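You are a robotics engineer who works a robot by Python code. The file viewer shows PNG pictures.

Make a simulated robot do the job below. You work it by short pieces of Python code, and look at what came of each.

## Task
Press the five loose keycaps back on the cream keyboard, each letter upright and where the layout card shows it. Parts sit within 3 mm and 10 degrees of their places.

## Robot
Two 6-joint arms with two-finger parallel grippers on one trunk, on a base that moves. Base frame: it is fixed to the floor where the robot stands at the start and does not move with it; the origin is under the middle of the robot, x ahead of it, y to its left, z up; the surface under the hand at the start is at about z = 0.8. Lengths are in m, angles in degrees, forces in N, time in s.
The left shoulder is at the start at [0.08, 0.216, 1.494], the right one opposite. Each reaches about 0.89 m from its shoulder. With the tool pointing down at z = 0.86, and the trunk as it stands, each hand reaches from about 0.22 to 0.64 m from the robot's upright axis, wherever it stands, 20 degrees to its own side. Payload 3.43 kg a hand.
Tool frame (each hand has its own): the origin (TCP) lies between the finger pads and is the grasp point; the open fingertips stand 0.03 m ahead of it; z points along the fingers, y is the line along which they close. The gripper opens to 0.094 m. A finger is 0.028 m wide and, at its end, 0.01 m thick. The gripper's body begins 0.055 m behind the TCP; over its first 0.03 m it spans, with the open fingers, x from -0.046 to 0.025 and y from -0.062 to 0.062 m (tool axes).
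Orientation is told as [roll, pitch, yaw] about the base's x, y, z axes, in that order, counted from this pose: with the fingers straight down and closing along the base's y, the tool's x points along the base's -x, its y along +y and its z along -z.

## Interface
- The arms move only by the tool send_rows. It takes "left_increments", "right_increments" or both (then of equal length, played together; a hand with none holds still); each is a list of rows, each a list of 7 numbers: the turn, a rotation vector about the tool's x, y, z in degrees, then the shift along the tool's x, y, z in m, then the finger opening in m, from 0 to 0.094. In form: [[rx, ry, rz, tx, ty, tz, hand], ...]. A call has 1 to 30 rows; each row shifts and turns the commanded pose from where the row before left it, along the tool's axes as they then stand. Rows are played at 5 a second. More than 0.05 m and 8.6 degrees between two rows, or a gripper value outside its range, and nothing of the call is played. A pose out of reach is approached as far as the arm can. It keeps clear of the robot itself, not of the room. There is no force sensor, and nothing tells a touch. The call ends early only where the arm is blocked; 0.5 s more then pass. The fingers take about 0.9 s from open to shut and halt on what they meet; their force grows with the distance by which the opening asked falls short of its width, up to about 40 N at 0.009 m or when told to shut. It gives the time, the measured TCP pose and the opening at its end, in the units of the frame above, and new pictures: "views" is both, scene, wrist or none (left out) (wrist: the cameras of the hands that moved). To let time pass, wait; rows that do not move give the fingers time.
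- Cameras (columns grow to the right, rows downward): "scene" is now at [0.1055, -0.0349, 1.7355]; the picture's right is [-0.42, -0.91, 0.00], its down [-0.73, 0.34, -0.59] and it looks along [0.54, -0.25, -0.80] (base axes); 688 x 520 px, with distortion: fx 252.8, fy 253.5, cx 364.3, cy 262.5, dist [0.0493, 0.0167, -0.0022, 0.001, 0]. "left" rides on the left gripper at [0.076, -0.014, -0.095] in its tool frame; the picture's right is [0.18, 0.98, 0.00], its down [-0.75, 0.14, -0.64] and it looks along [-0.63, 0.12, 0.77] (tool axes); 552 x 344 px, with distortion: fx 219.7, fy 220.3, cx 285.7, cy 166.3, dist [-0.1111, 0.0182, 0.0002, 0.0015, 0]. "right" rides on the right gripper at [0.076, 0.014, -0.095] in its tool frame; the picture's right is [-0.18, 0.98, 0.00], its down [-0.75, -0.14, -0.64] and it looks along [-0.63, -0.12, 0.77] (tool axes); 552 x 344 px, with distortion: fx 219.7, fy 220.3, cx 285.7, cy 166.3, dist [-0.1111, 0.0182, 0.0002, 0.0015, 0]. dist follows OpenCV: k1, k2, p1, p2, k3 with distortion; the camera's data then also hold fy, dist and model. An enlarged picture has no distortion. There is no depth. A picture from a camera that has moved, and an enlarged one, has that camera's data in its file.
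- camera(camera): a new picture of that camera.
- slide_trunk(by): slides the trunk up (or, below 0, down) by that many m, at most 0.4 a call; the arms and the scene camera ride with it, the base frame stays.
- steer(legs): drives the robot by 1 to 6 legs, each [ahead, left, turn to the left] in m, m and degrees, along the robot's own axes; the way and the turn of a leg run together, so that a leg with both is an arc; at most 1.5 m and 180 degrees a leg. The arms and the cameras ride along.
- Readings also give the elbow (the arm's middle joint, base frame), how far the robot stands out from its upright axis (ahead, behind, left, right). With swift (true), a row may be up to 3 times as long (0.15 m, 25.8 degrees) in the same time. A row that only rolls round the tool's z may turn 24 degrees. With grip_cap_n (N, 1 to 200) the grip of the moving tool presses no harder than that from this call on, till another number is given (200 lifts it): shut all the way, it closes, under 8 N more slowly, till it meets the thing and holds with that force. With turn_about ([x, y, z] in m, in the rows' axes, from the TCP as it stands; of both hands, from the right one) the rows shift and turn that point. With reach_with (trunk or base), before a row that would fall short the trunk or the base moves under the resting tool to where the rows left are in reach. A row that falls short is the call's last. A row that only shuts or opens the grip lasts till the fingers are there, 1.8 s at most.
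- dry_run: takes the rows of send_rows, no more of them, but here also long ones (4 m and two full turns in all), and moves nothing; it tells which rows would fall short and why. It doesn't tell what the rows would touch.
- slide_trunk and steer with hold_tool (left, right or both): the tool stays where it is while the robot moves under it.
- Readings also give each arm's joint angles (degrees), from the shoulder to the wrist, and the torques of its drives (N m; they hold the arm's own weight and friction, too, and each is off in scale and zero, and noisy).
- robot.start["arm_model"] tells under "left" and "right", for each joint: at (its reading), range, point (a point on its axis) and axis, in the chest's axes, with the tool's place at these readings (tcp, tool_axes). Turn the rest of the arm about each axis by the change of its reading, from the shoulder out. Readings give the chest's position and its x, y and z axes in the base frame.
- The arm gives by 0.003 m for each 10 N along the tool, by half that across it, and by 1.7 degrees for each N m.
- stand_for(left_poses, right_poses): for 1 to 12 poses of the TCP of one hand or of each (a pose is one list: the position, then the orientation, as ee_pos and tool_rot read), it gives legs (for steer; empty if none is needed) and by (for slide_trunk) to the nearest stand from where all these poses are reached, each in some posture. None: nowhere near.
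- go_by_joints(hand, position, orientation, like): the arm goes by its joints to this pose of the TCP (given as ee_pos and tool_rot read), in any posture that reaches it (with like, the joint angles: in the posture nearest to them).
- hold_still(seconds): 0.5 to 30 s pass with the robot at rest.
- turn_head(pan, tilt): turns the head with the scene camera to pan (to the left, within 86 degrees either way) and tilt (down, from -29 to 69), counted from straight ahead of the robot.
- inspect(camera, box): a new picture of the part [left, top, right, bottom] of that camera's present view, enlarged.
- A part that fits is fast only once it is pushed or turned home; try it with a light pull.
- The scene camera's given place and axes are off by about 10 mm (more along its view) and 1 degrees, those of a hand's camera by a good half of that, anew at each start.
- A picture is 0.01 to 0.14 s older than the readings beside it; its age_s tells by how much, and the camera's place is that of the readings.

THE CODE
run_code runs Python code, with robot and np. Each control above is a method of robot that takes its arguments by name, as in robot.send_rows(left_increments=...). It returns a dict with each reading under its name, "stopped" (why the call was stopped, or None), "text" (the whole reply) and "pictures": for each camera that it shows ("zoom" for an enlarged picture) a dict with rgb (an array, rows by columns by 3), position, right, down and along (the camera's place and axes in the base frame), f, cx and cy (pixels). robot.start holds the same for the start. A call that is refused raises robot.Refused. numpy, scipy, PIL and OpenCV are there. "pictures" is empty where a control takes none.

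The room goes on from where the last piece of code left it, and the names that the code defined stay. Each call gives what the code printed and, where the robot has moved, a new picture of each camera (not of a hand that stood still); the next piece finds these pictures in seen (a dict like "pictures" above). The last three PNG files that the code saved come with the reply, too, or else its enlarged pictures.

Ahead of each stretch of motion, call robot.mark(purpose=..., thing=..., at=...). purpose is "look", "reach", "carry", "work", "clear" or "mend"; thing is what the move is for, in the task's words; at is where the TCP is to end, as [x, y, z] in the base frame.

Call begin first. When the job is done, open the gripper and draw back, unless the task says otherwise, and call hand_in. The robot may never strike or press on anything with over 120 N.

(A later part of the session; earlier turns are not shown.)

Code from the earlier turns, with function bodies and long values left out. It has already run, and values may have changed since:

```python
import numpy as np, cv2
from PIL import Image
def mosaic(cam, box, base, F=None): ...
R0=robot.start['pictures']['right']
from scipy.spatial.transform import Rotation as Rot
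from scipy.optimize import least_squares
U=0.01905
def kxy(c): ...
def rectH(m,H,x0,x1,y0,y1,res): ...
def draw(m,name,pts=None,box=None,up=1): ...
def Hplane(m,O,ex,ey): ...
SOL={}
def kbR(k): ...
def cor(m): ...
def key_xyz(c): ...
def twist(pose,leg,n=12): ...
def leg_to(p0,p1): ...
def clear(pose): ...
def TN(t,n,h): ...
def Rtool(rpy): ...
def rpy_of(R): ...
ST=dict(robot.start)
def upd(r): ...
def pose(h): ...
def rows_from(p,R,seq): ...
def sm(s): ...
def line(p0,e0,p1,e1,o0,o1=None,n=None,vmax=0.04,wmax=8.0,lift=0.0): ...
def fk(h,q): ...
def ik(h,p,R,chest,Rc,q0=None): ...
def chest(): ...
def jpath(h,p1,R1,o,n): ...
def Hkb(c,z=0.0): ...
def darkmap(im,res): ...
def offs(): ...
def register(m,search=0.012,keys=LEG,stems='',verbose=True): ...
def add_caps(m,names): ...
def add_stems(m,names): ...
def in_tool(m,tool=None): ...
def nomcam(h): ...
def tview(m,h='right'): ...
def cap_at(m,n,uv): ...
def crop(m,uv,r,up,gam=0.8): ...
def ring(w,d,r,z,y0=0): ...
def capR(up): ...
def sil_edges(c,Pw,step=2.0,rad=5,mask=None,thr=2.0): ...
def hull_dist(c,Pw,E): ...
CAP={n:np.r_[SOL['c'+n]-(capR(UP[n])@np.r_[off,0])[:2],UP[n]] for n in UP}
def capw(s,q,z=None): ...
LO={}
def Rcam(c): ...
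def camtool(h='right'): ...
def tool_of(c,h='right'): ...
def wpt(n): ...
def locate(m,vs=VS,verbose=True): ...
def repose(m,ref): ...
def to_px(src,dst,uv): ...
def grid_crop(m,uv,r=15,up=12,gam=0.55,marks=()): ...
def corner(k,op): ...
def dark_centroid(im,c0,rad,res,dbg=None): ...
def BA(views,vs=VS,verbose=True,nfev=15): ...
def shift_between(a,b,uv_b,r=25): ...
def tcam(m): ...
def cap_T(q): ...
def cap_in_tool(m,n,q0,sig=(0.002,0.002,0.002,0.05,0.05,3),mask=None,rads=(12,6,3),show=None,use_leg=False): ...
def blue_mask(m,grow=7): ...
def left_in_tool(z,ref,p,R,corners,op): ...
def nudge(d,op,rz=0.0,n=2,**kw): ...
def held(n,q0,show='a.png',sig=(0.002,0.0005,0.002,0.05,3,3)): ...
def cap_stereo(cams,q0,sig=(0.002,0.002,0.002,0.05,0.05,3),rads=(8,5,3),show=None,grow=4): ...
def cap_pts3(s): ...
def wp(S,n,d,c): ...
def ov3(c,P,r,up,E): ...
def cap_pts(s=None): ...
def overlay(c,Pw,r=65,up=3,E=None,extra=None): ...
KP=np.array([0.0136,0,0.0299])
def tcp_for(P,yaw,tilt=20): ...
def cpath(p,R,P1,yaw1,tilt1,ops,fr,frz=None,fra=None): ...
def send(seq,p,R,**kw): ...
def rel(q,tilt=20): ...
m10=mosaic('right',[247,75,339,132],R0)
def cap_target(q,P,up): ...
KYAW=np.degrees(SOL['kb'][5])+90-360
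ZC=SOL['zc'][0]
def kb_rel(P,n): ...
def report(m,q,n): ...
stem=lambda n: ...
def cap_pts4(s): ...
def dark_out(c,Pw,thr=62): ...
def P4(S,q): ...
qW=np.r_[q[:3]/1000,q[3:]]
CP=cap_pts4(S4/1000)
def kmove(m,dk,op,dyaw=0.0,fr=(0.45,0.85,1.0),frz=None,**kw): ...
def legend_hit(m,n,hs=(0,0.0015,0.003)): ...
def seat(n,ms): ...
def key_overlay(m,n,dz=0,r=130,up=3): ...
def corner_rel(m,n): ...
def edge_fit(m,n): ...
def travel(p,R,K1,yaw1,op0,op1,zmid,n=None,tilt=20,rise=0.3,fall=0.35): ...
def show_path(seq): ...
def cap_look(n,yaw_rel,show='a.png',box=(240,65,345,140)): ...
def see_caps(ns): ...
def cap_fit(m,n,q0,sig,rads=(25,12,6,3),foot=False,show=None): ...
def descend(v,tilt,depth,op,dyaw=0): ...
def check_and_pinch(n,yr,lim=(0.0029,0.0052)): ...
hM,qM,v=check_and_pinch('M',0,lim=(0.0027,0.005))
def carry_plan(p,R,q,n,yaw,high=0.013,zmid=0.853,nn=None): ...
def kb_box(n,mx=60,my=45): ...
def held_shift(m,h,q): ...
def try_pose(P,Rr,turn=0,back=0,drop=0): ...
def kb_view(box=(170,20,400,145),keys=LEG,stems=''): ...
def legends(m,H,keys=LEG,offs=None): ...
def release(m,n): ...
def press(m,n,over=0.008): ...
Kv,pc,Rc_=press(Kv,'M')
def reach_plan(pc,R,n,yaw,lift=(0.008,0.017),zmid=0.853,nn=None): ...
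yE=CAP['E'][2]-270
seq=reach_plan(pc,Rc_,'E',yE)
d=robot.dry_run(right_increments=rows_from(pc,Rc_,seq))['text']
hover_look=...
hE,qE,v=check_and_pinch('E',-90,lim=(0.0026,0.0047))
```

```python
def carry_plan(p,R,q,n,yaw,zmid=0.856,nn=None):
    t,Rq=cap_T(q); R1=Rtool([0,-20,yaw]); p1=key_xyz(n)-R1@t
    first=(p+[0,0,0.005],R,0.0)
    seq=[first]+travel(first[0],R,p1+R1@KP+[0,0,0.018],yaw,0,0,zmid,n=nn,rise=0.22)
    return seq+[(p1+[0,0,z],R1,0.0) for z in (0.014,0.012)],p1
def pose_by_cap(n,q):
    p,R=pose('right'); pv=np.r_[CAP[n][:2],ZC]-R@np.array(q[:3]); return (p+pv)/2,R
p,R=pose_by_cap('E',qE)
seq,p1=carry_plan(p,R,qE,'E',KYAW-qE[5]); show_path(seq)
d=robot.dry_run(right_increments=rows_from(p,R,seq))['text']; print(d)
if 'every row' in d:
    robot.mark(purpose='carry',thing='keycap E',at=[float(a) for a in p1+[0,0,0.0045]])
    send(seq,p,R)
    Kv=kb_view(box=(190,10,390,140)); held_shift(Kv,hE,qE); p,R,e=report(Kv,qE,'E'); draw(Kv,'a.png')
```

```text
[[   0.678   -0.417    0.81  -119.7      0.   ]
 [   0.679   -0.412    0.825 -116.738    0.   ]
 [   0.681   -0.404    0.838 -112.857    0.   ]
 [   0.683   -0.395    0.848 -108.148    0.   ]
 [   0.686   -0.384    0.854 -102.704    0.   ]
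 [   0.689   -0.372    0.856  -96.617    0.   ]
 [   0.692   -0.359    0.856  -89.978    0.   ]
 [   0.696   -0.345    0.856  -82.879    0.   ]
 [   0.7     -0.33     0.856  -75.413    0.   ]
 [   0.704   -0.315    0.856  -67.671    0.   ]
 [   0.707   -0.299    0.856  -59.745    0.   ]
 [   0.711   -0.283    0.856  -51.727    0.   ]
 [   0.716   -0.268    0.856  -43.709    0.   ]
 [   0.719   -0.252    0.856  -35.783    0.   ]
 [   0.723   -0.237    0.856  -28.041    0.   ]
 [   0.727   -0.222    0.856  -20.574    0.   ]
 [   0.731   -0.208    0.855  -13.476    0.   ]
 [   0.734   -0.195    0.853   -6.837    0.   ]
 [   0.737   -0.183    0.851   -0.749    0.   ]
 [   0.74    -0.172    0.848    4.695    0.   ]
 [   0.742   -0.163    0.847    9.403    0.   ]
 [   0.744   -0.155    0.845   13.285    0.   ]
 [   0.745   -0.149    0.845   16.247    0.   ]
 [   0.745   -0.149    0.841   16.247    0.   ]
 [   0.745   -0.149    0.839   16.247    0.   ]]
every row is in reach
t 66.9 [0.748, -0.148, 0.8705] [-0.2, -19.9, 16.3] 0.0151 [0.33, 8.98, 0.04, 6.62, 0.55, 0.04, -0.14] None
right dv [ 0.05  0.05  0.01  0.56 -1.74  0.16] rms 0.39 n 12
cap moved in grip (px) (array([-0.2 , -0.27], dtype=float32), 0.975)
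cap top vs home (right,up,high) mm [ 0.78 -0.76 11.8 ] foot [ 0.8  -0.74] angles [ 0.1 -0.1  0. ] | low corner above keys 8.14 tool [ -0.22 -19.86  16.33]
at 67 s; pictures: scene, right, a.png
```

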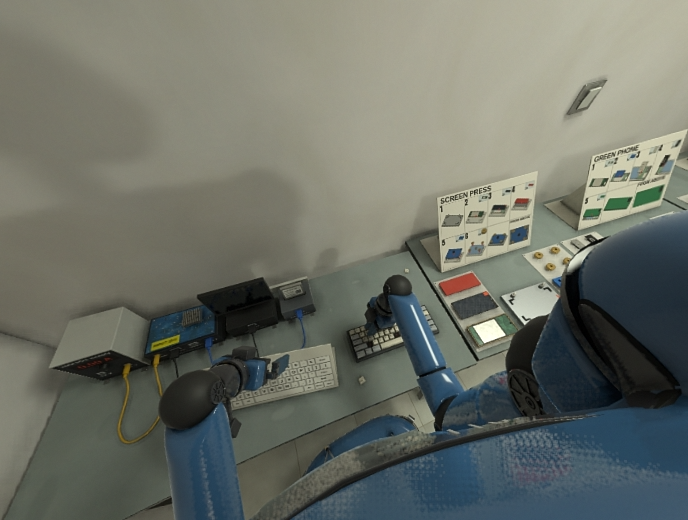

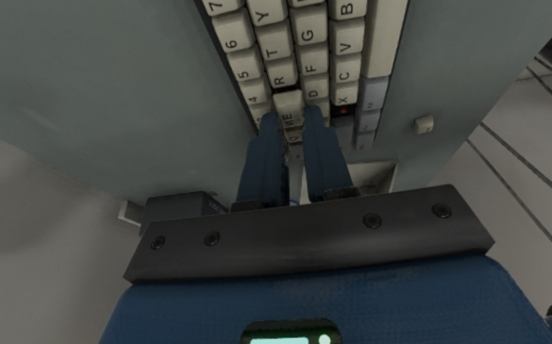

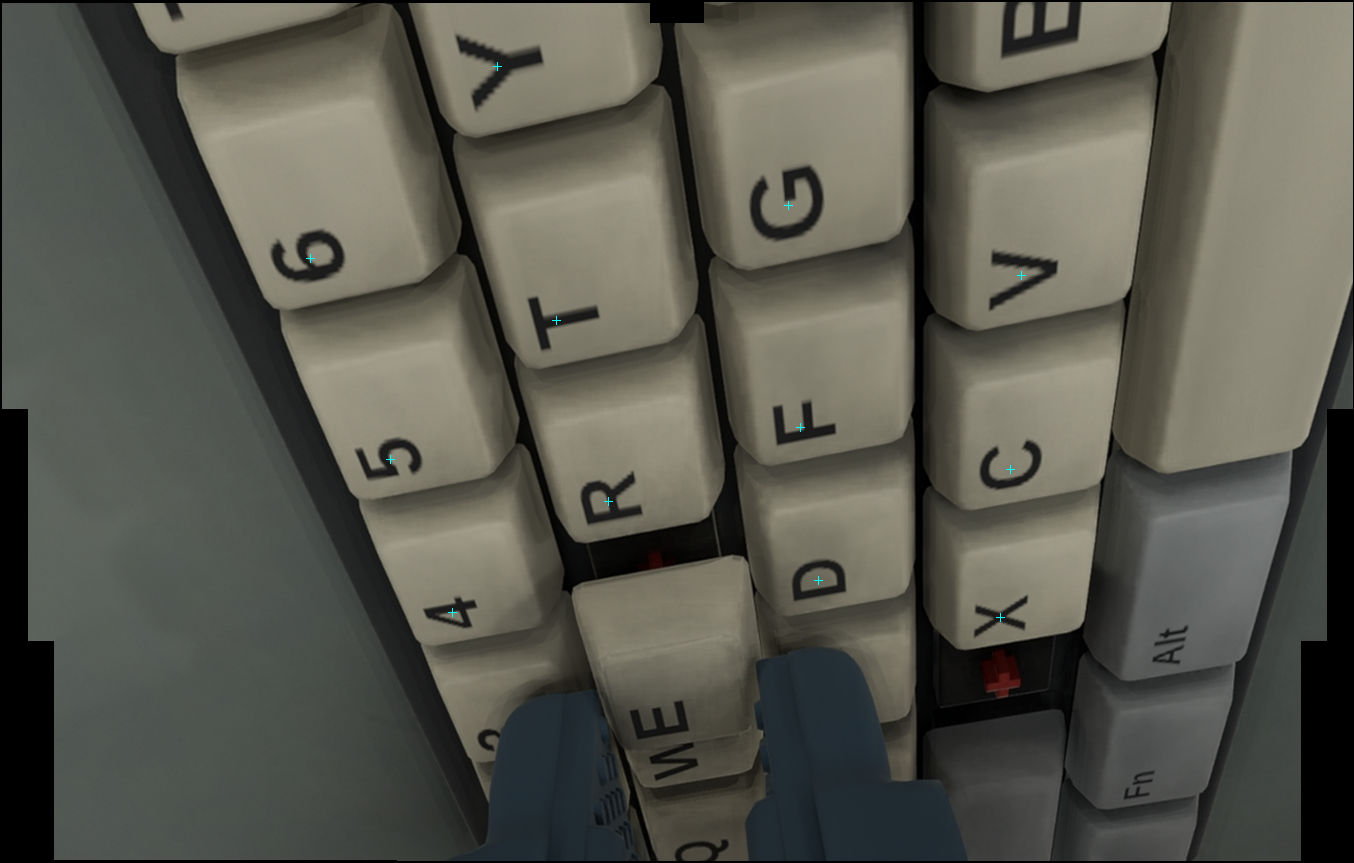

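```python
kmove(Kv,[-0.0007,0.0006,-0.0071],0.0,fr=(0.7,1,1),frz=(0.4,0.8,1))
Kv=kb_view(box=(190,10,390,140)); held_shift(Kv,hE,qE); p,R,e=report(Kv,qE,'E'); draw(Kv,'a.png')
```

```text
t 67.8 [0.7481, -0.1489, 0.8633] [-0.2, -19.9, 16.3] 0.0151 [-0.01, 8.77, 0.21, 6.53, 0.55, 0.06, -0.16] None
right dv [ 0.04  0.03 -0.04  1.28  1.32  1.36] rms 0.37 n 11
cap moved in grip (px) (array([-0.26, -0.34], dtype=float32), 0.969)
cap top vs home (right,up,high) mm [ 0.84 -0.18  5.1 ] foot [ 0.86 -0.18] angles [ 0.  -0.1  0. ] | low corner above keys 1.44 tool [ -0.14 -19.87  16.32]
at 68 s; pictures: scene, right, a.png
```

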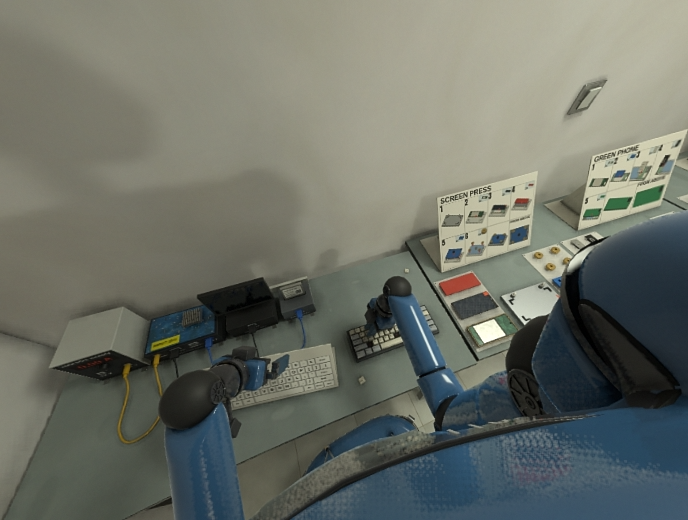

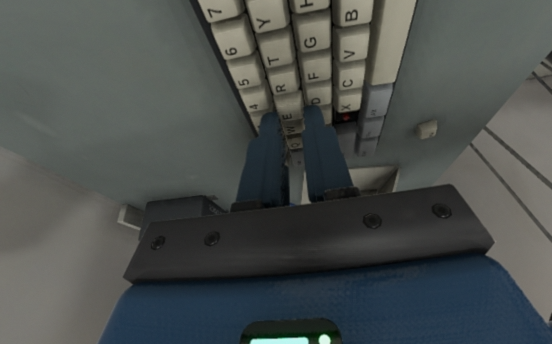

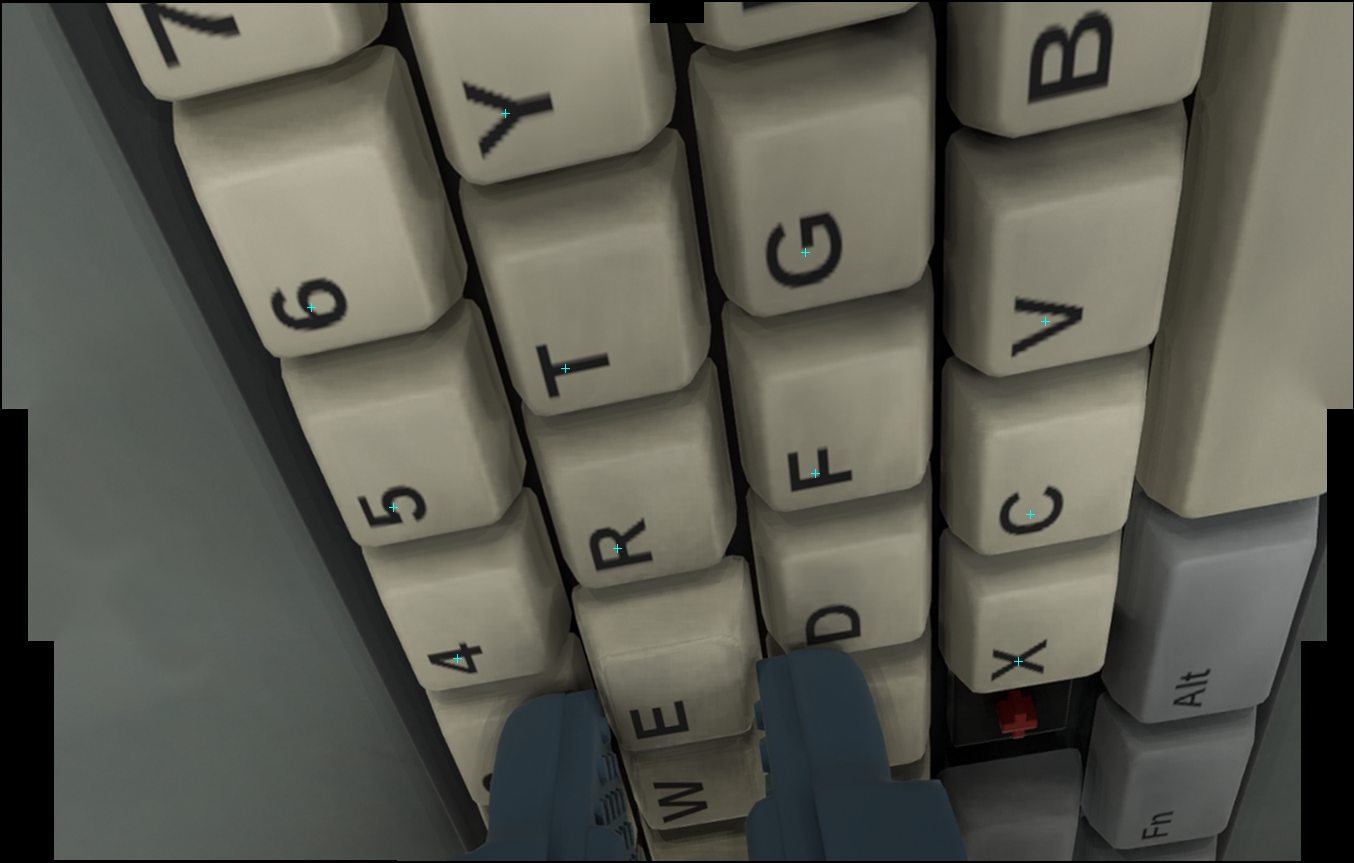

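```python
kmove(Kv,[-0.0007,0.0001,-0.0005],0.0,fr=(1,))
Kv=kb_view(box=(190,10,390,140)); p,R,e=report(Kv,qE,'E')
def release(m,n,box=(170,20,400,145)):
    p,R=tool_of(cor(m)); up=R.T@[0,0,1.0]
    robot.mark(purpose='clear',thing='keycap '+n,at=[float(a) for a in p+[0,0,0.008]])
    rows=[[0,0,0,0,0,0,0.020]]+[[0,0,0,*[float(a) for a in up*0.0035],0.020]]*2
    r=upd(robot.send_rows(right_increments=rows,views='none')); print(ST['clock'],ST['right_ee_pos'],ST['right_opening'])
    v=kb_view(box=box); seat(n,[v]); 
    Image.fromarray(key_overlay(v,n,0,170,3)).save('a.png'); return v
if abs(e[0]+0.00014)<0.0008 and abs(e[1])<0.0008: Kv=release(Kv,'E',(190,10,390,140))
```

```text
t 68.5 [0.7491, -0.1493, 0.863] [-0.3, -19.9, 16.3] 0.0151 [0.33, 8.07, 0.19, 6.41, 0.59, 0.0, -0.18] None
right dv [ 0.02  0.04 -0.03  1.04 -0.26  0.92] rms 0.37 n 12
cap top vs home (right,up,high) mm [0.09 0.34 4.86] foot [0.11 0.36] angles [ 0.1 -0.1  0. ] | low corner above keys 1.20 tool [ -0.18 -19.86  16.32]
69.9 [0.749, -0.1495, 0.8708] 0.0199
right dv [ 0.07  0.05  0.03 -0.22  0.44  1.1 ] rms 0.46 n 11
E if centred: off (right,up,high) [ 0.03  0.26 -0.37]  if level: [0.39 0.22]
at 70 s; pictures: scene, right, a.png
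```

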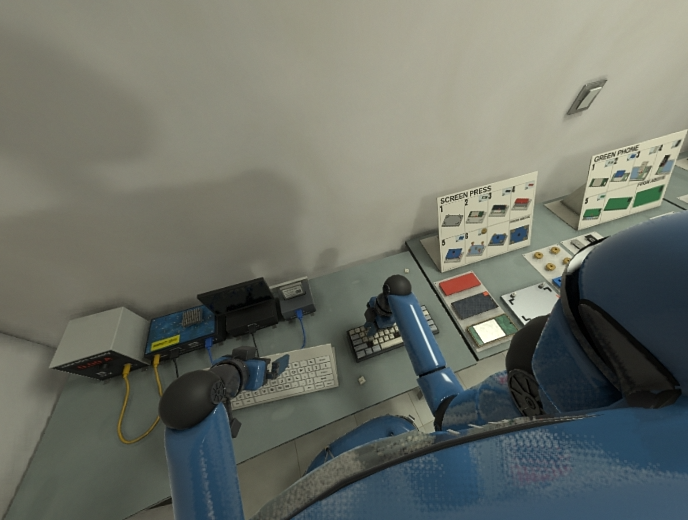

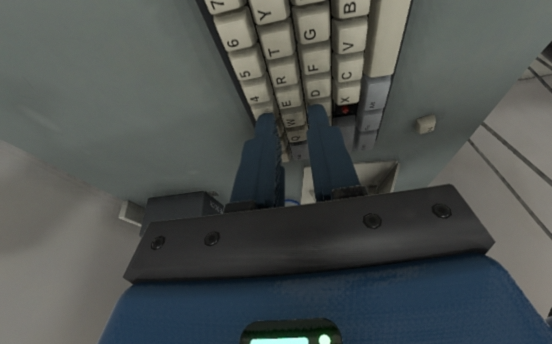

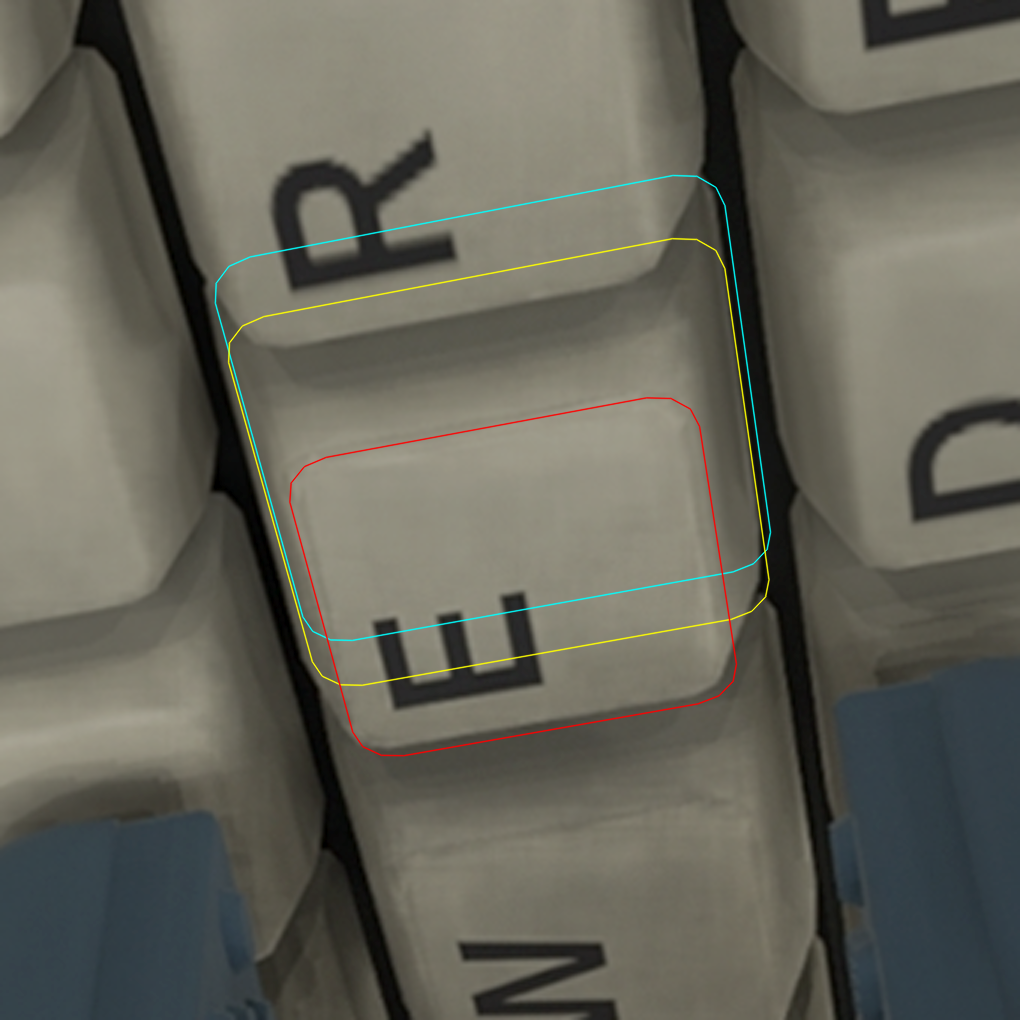

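```python
def press(m,n,over=0.008,box=(170,20,400,145)):
    e=corner_rel(m,n); p,R=tool_of(cor(m)); tgt=np.array([0,0,-over]); h=e[2]; tot=h+over
    robot.mark(purpose='work',thing='keycap '+n,at=[float(a) for a in p+kbR(SOL['kb'])@(-e)])
    zs=np.array([0.05*h,0.15*h,0.45*h,0.85*h,h+0.3*over,h+0.65*over,tot,tot])/tot
    kmove(m,tgt-e,[0.0]*8,fr=(0.4,0.8,1,1,1,1,1,1),frz=tuple(zs),grip_cap_n=200)
    pc=p+kbR(SOL['kb'])@(tgt-e)
    v=kb_view(box=box); corner_rel(v,n); Image.fromarray(key_overlay(v,n,0,170,3)).save('a.png')
    return v,pc,R
Kv,pc,Rc_=press(Kv,'E',box=(190,10,390,140))
```

```text
low corner vs key centre [-0.13  0.54  7.56]
t 72.3 [0.749, -0.1474, 0.8625] [-0.6, -19.9, 16.4] 0.0 [0.99, 3.02, 0.15, 1.59, -1.44, 0.25, -0.22] None
right dv [0.02 0.14 0.   0.62 1.57 0.56] rms 0.39 n 14
low corner vs key centre [-0.49  0.24 -0.44]
at 72 s; pictures: scene, right, a.png
```

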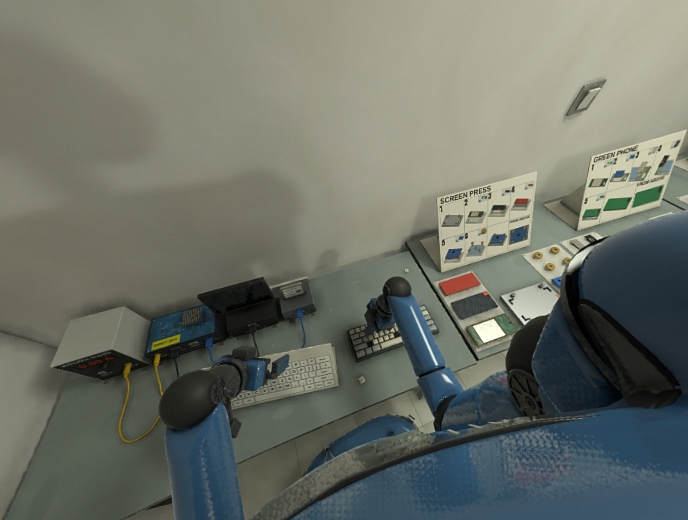

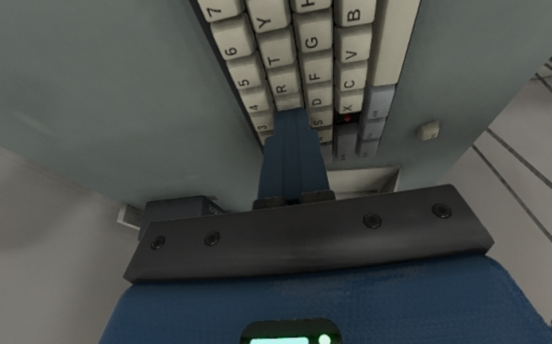

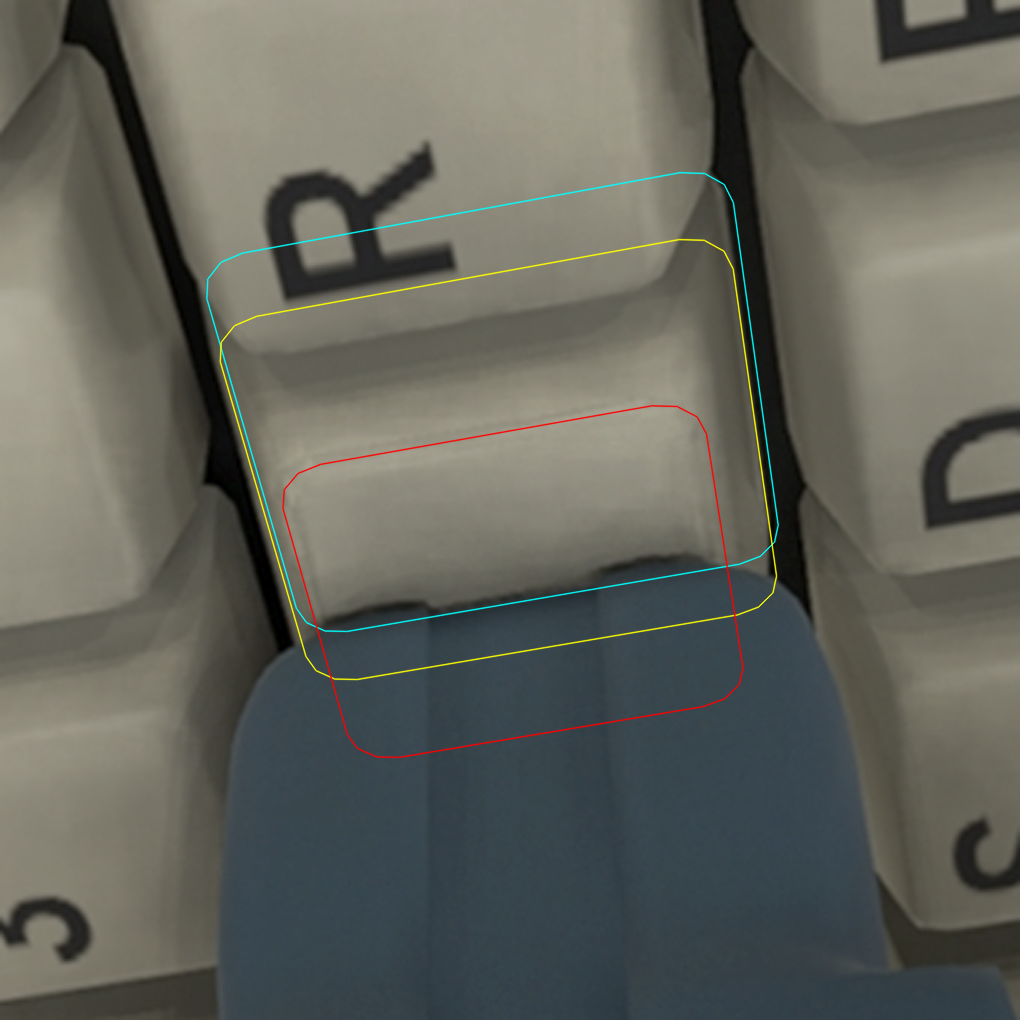

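```python
def edge_fit(m,n,thr=32):
    c=cor(m); Rk=kbR(SOL['kb']); P=lambda x:(CP@Rot.from_euler('z',x[2],degrees=True).as_matrix().T+[x[0]/1000,x[1]/1000,0])@Rk.T+key_xyz(n); x=np.zeros(3); bm=blue_mask(m,6)
    for rad in (6,3):
        do=dark_out(c,P(x),thr); E=sil_edges(c,P(x),step=1.5,rad=rad,mask=lambda p:bm(p) and do(p),thr=2)
        x=least_squares(lambda x:np.r_[hull_dist(c,P(x),E),x*[1,1,0.3]],x,loss='soft_l1').x
    print(n,'outline offset',np.round(x,2),len(E)); return x
for n in 'ERTF':
    try: edge_fit(Kv,n,45)
    except Exception as ex: print(n,'fail')
def rect_keys(m,x0,x1,y0,y1,z=0,res=0.00005): return rectH(m,Hkb(cor(m),z),x0,x1,y0,y1,res)
k=kxy('E'); im=rect_keys(Kv,k[0]-0.031,k[0]+0.05,k[1]-0.012,k[1]+0.012).copy()
for i in range(-1,3):
    cx=(0.031+i*U)/0.00005; cv2.rectangle(im,(int(cx-134),240-134),(int(cx+134),240+134),(255,0,0),1)
Image.fromarray(im).save('a.png')
```

```text
E outline offset [ 0.62  0.26 -0.5 ] 143
R outline offset [-0.05  0.2  -0.  ] 232
T outline offset [ 0.    0.18 -0.02] 267
F outline offset [-0.29  0.14 -0.03] 186
at 72 s; pictures: a.png
```

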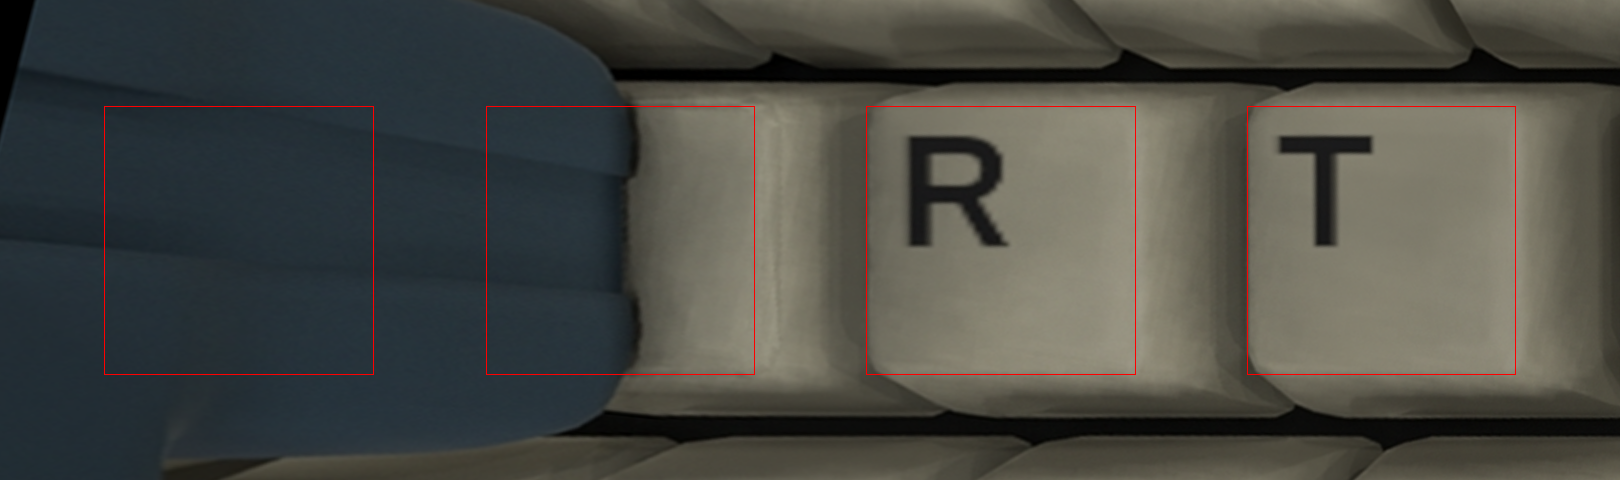

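```python
def legend_offset(m,n,q):
    c=tcam(m); P,Rq=cap_T(q); H=Hplane(c,P+Rq@np.r_[LO[n],0],Rq[:,0],Rq[:,1]); im=rectH(c,H,-0.006,0.006+1e-9,-0.006,0.006+1e-9,0.0001)
    a=dark_centroid(im,np.array([60,60.]),0.0022,0.0001)
    return None if a is None else LO[n]+(a-60)*[1e-4,-1e-4]
for n,mm,qq in (('W',m10,qW),('M',hM,qM),('E',hE,qE)):
    o=legend_offset(mm,n,qq); print(n,LO[n]*1000,None if o is None else o*1000)
    if o is not None: LO[n]=o
yZ=CAP['Z'][2]
seq=reach_plan(pc,Rc_,'Z',yZ,zmid=0.848,nn=7); show_path(seq)
d=robot.dry_run(right_increments=rows_from(pc,Rc_,seq))['text']; print(d)
if 'every row' in d:
    robot.mark(purpose='reach',thing='keycap Z',at=[float(a) for a in tcp_for(np.r_[CAP['Z'][:2],ZC-0.0037],yZ)[0]])
    send(seq,pc,Rc_)
    m,q,v=hover_look('Z',0)
```

```text
W [-1.47  2.32] [-1.4444  2.5066]
M [-1.7419  2.0866] [-1.9568  2.3961]
E [-2.9284  2.3602] [-2.9854  2.3132]
[[ 0.745 -0.149  0.83  16.271  0.   ]
 [ 0.745 -0.149  0.839 16.271  0.   ]
 [ 0.749 -0.136  0.845 17.441  0.007]
 [ 0.756 -0.116  0.848 19.291  0.015]
 [ 0.764 -0.091  0.848 21.549  0.022]
 [ 0.772 -0.064  0.848 23.942  0.026]
 [ 0.78  -0.039  0.845 26.2    0.026]
 [ 0.787 -0.018  0.829 28.05   0.026]
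 [ 0.791 -0.005  0.818 29.22   0.026]
 [ 0.791 -0.005  0.814 29.22   0.026]
 [ 0.791 -0.005  0.812 29.22   0.026]]
every row is in reach
t 74.8 [0.7953, -0.0046, 0.8439] [0.0, -20.0, 29.2] 0.0258 [0.12, 3.14, 0.08, 6.16, 0.66, 0.04, -0.18] None
by readings: cap top from low corner: ahead -0.05 left -0.44 up -0.29
cap Z in tool mm [14.9  -0.84 32.3 ] deg [-0.   20.02  0.12] rms 0.40 n 200
cap top from low corner: ahead -0.40 left -0.84 up -2.70
at 75 s; pictures: scene, right, a.png
```

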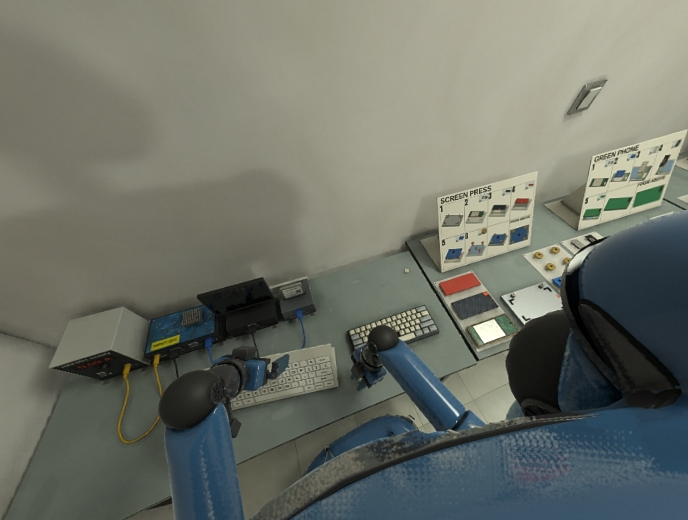

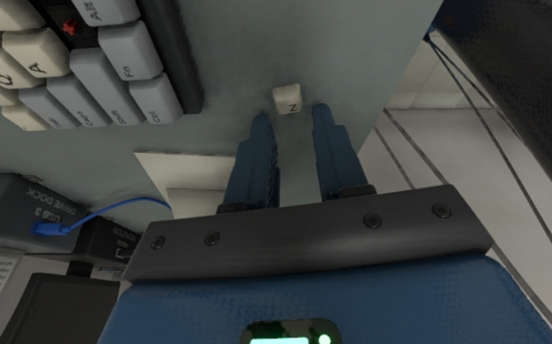

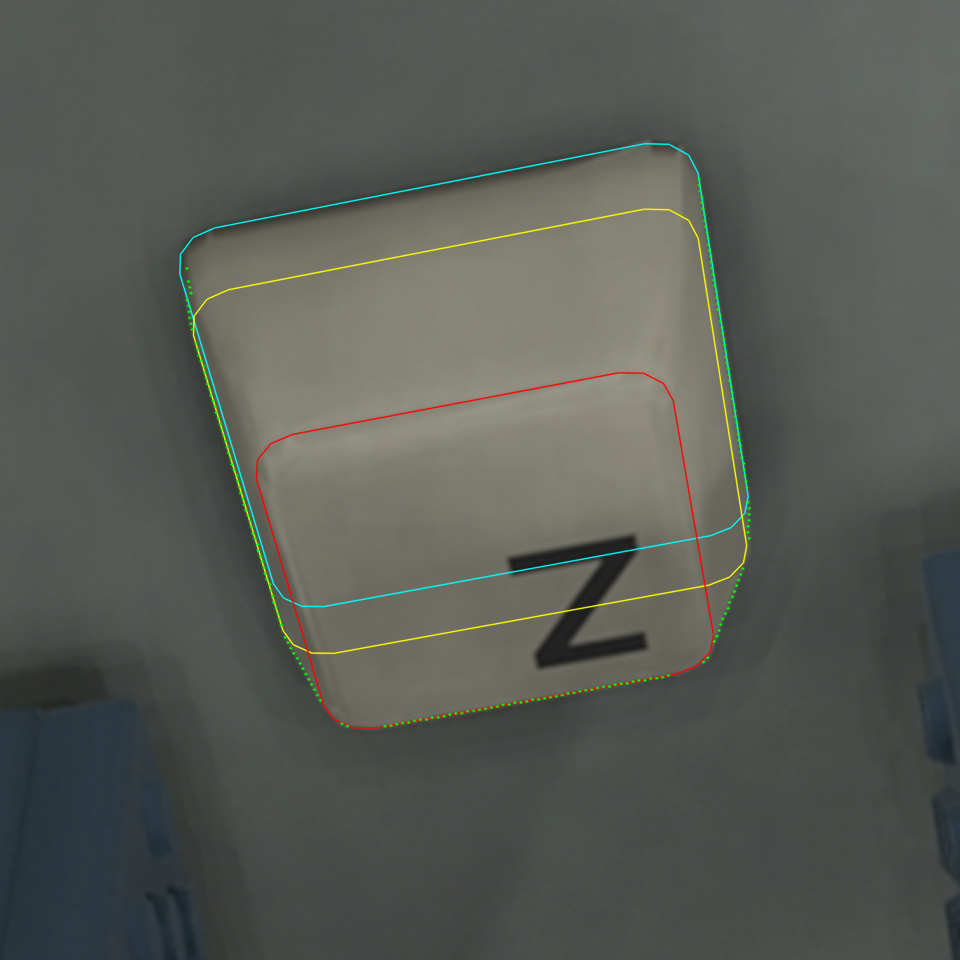

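```python
import inspect as _i
robot.mark(purpose='reach',thing='keycap Z',at=[0.7953,-0.0053,0.8382])
descend([-0.0003,-0.0007,-0.0023],20,0.0035,0.026)
hZ,qZ,v=check_and_pinch('Z',0,lim=(0.0026,0.0047))
print(qZ,v)
```

```text
t 75.6 [0.7942, -0.0038, 0.8385] [-0.1, -20.0, 29.4] 0.0258 None
cap Z in tool mm [12.4   0.4  27.32] deg [-0.01 19.99  0.11] rms 0.40 n 201
cap top from low corner: ahead 0.24 left 0.40 up 2.83
closed 77.4 [0.7942, -0.0039, 0.8385] 0.0148
cap Z in tool mm [12.32 -0.02 27.39] deg [-0.01 19.99 -0.02] rms 0.47 n 161
cap top from low corner: ahead 0.34 left -0.02 up 2.79
[ 0.0123 -0.      0.0274 -0.0136 19.9894 -0.0185] [ 0.0003 -0.      0.0028]
at 77 s; pictures: scene, right, a.png
```

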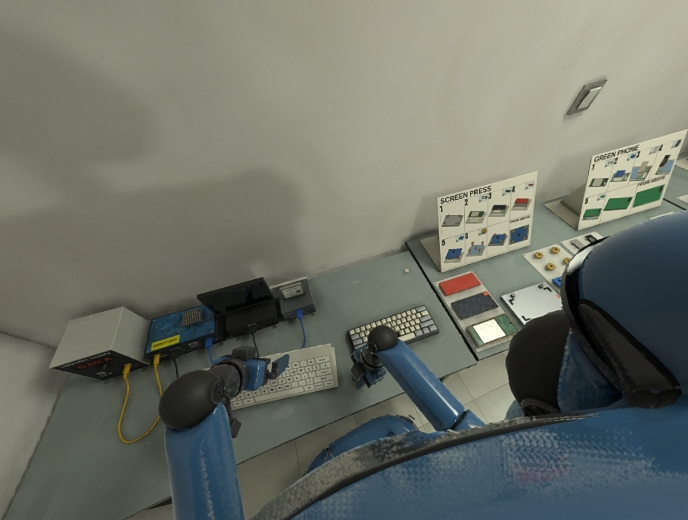

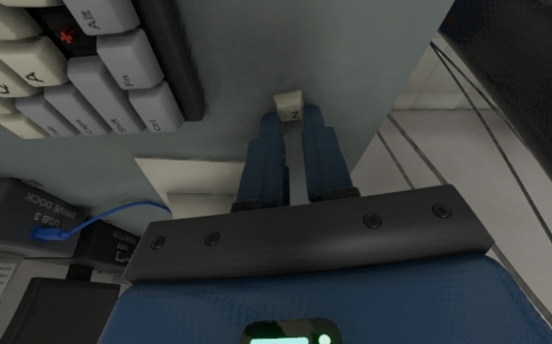

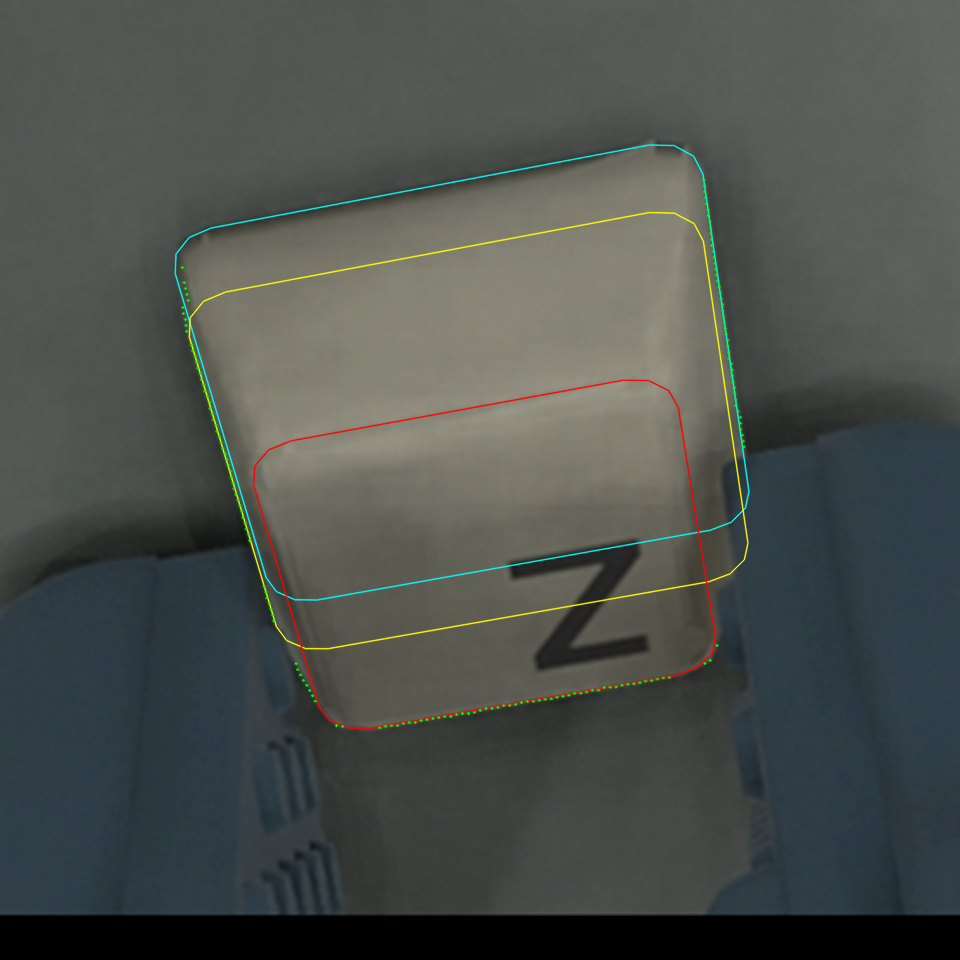

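```python
print('LO',legend_offset(hZ,'Z',qZ),LO['Z'])
p,R=pose_by_cap('Z',qZ)
seq,p1=carry_plan(p,R,qZ,'Z',KYAW-qZ[5])
show_path(seq); print(key_xyz('Z'),key_xyz('W'),p1)
print(robot.dry_run(right_increments=rows_from(p,R,seq))['text'])
```

```text
LO [-0.0029  0.0023] [-0.0028  0.0022]
[[  0.791  -0.005   0.811  29.4     0.   ]
 [  0.79   -0.008   0.83   26.352   0.   ]
 [  0.789  -0.012   0.845  22.169   0.   ]
 [  0.787  -0.017   0.854  17.003   0.   ]
 [  0.785  -0.023   0.856  11.004   0.   ]
 [  0.783  -0.03    0.856   4.324   0.   ]
 [  0.781  -0.037   0.856  -2.885   0.   ]
 [  0.778  -0.044   0.856 -10.473   0.   ]
 [  0.776  -0.052   0.856 -18.288   0.   ]
 [  0.773  -0.059   0.856 -26.179   0.   ]
 [  0.77   -0.067   0.856 -33.994   0.   ]
 [  0.768  -0.074   0.856 -41.581   0.   ]
 [  0.766  -0.081   0.855 -48.791   0.   ]
 [  0.763  -0.088   0.853 -55.471   0.   ]
 [  0.761  -0.094   0.851 -61.47    0.   ]
 [  0.76   -0.099   0.848 -66.636   0.   ]
 [  0.758  -0.103   0.846 -70.819   0.   ]
 [  0.757  -0.106   0.846 -73.867   0.   ]
 [  0.757  -0.106   0.842 -73.867   0.   ]
 [  0.757  -0.106   0.84  -73.867   0.   ]]
[ 0.7575 -0.1062  0.8303] [ 0.7635 -0.1442  0.8303] [ 0.7581 -0.1084  0.8603]
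every row is in reach
at 77 s; pictures: scene
```

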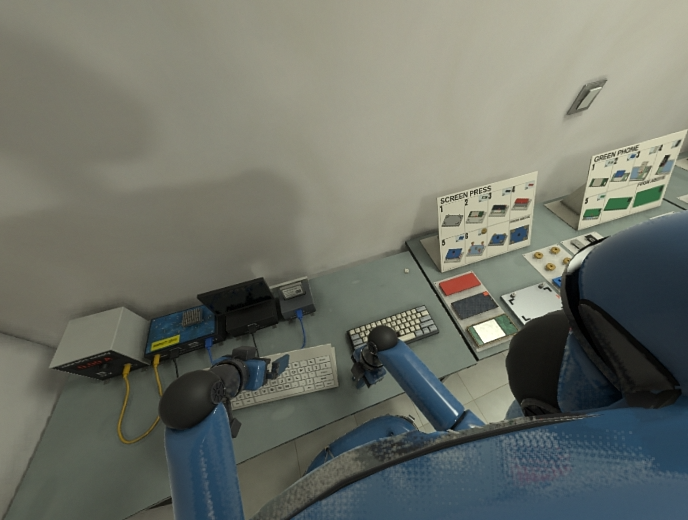

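```python
LO['Z']=legend_offset(hZ,'Z',qZ)
robot.mark(purpose='carry',thing='keycap Z',at=[float(a) for a in p1])
send(seq,p,R)
Kv=kb_view(); held_shift(Kv,hZ,qZ); p,R,e=report(Kv,qZ,'Z'); draw(Kv,'a.png')
for n in 'WE':
    try:
        seat(n,[Kv])
    except Exception as ex: print(n,ex)
```

```text
t 81.8 [0.758, -0.1092, 0.8716] [0.3, -19.9, -74.0] 0.0148 [-0.17, 3.04, 0.13, 6.93, -0.1, 0.38, -0.1] None
right dv [ 0.03 -0.04 -0.06  0.68 -0.21  0.29] rms 0.25 n 7
cap moved in grip (px) (array([-0.63, -1.12], dtype=float32), 0.876)
cap top vs home (right,up,high) mm [ 0.75  0.78 11.65] foot [0.71 0.77] angles [-0.   0.3  0. ] | low corner above keys 8.87 tool [  0.31 -19.93 -73.94]
W if centred: off (right,up,high) [-0.2   0.02 -0.01]  if level: [-0.2   0.01]
at 82 s; pictures: scene, right, a.png
```

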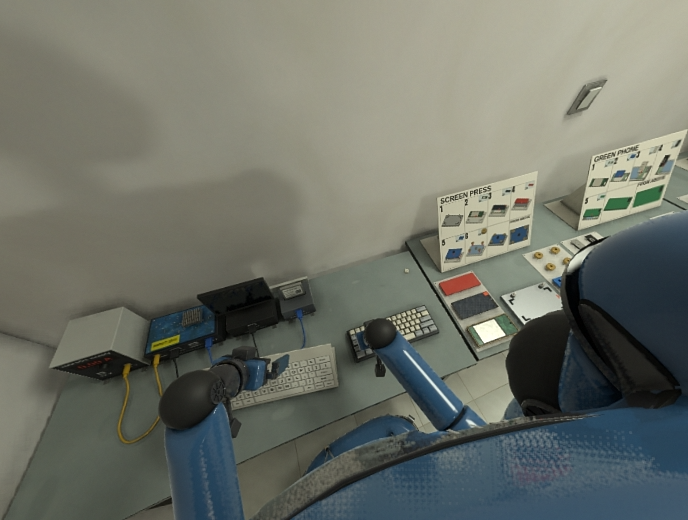

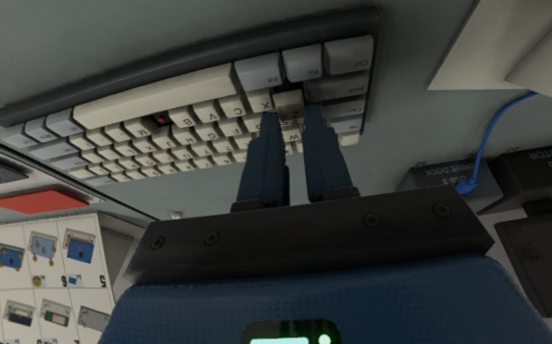

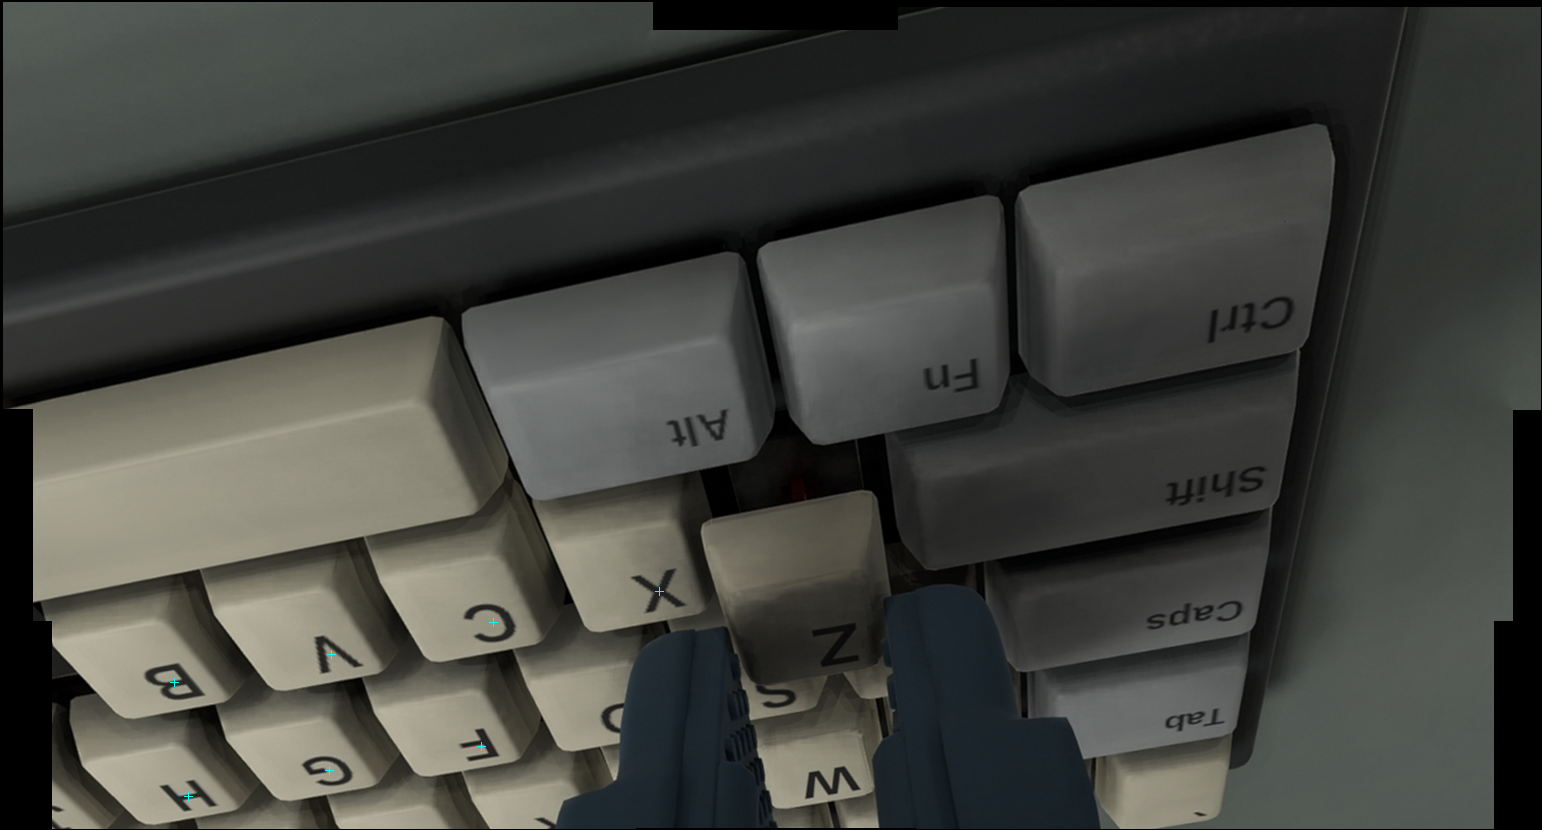

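```python
robot.mark(purpose='carry',thing='keycap Z',at=[float(a) for a in p1+[0,0,0.0038]])
kmove(Kv,[-0.00073,-0.00077,-0.0078],0.0,fr=(0.7,1,1),frz=(0.4,0.8,1))
Kv=kb_view(); held_shift(Kv,hZ,qZ); p,R,e=report(Kv,qZ,'Z'); draw(Kv,'a.png')
```

```text
t 82.7 [0.7579, -0.1081, 0.8622] [0.3, -19.9, -74.0] 0.0148 [0.17, 3.44, 0.17, 6.86, -0.13, 0.32, -0.13] None
right dv [-0.    0.02  0.01  0.62  0.51  0.88] rms 0.31 n 4
cap moved in grip (px) (array([-0.24, -0.9 ], dtype=float32), 0.932)
cap top vs home (right,up,high) mm [0.51 0.11 3.54] foot [0.47 0.1 ] angles [-0.   0.3 -0. ] | low corner above keys 0.76 tool [  0.3  -19.93 -73.99]
at 83 s; pictures: scene, right, a.png
```

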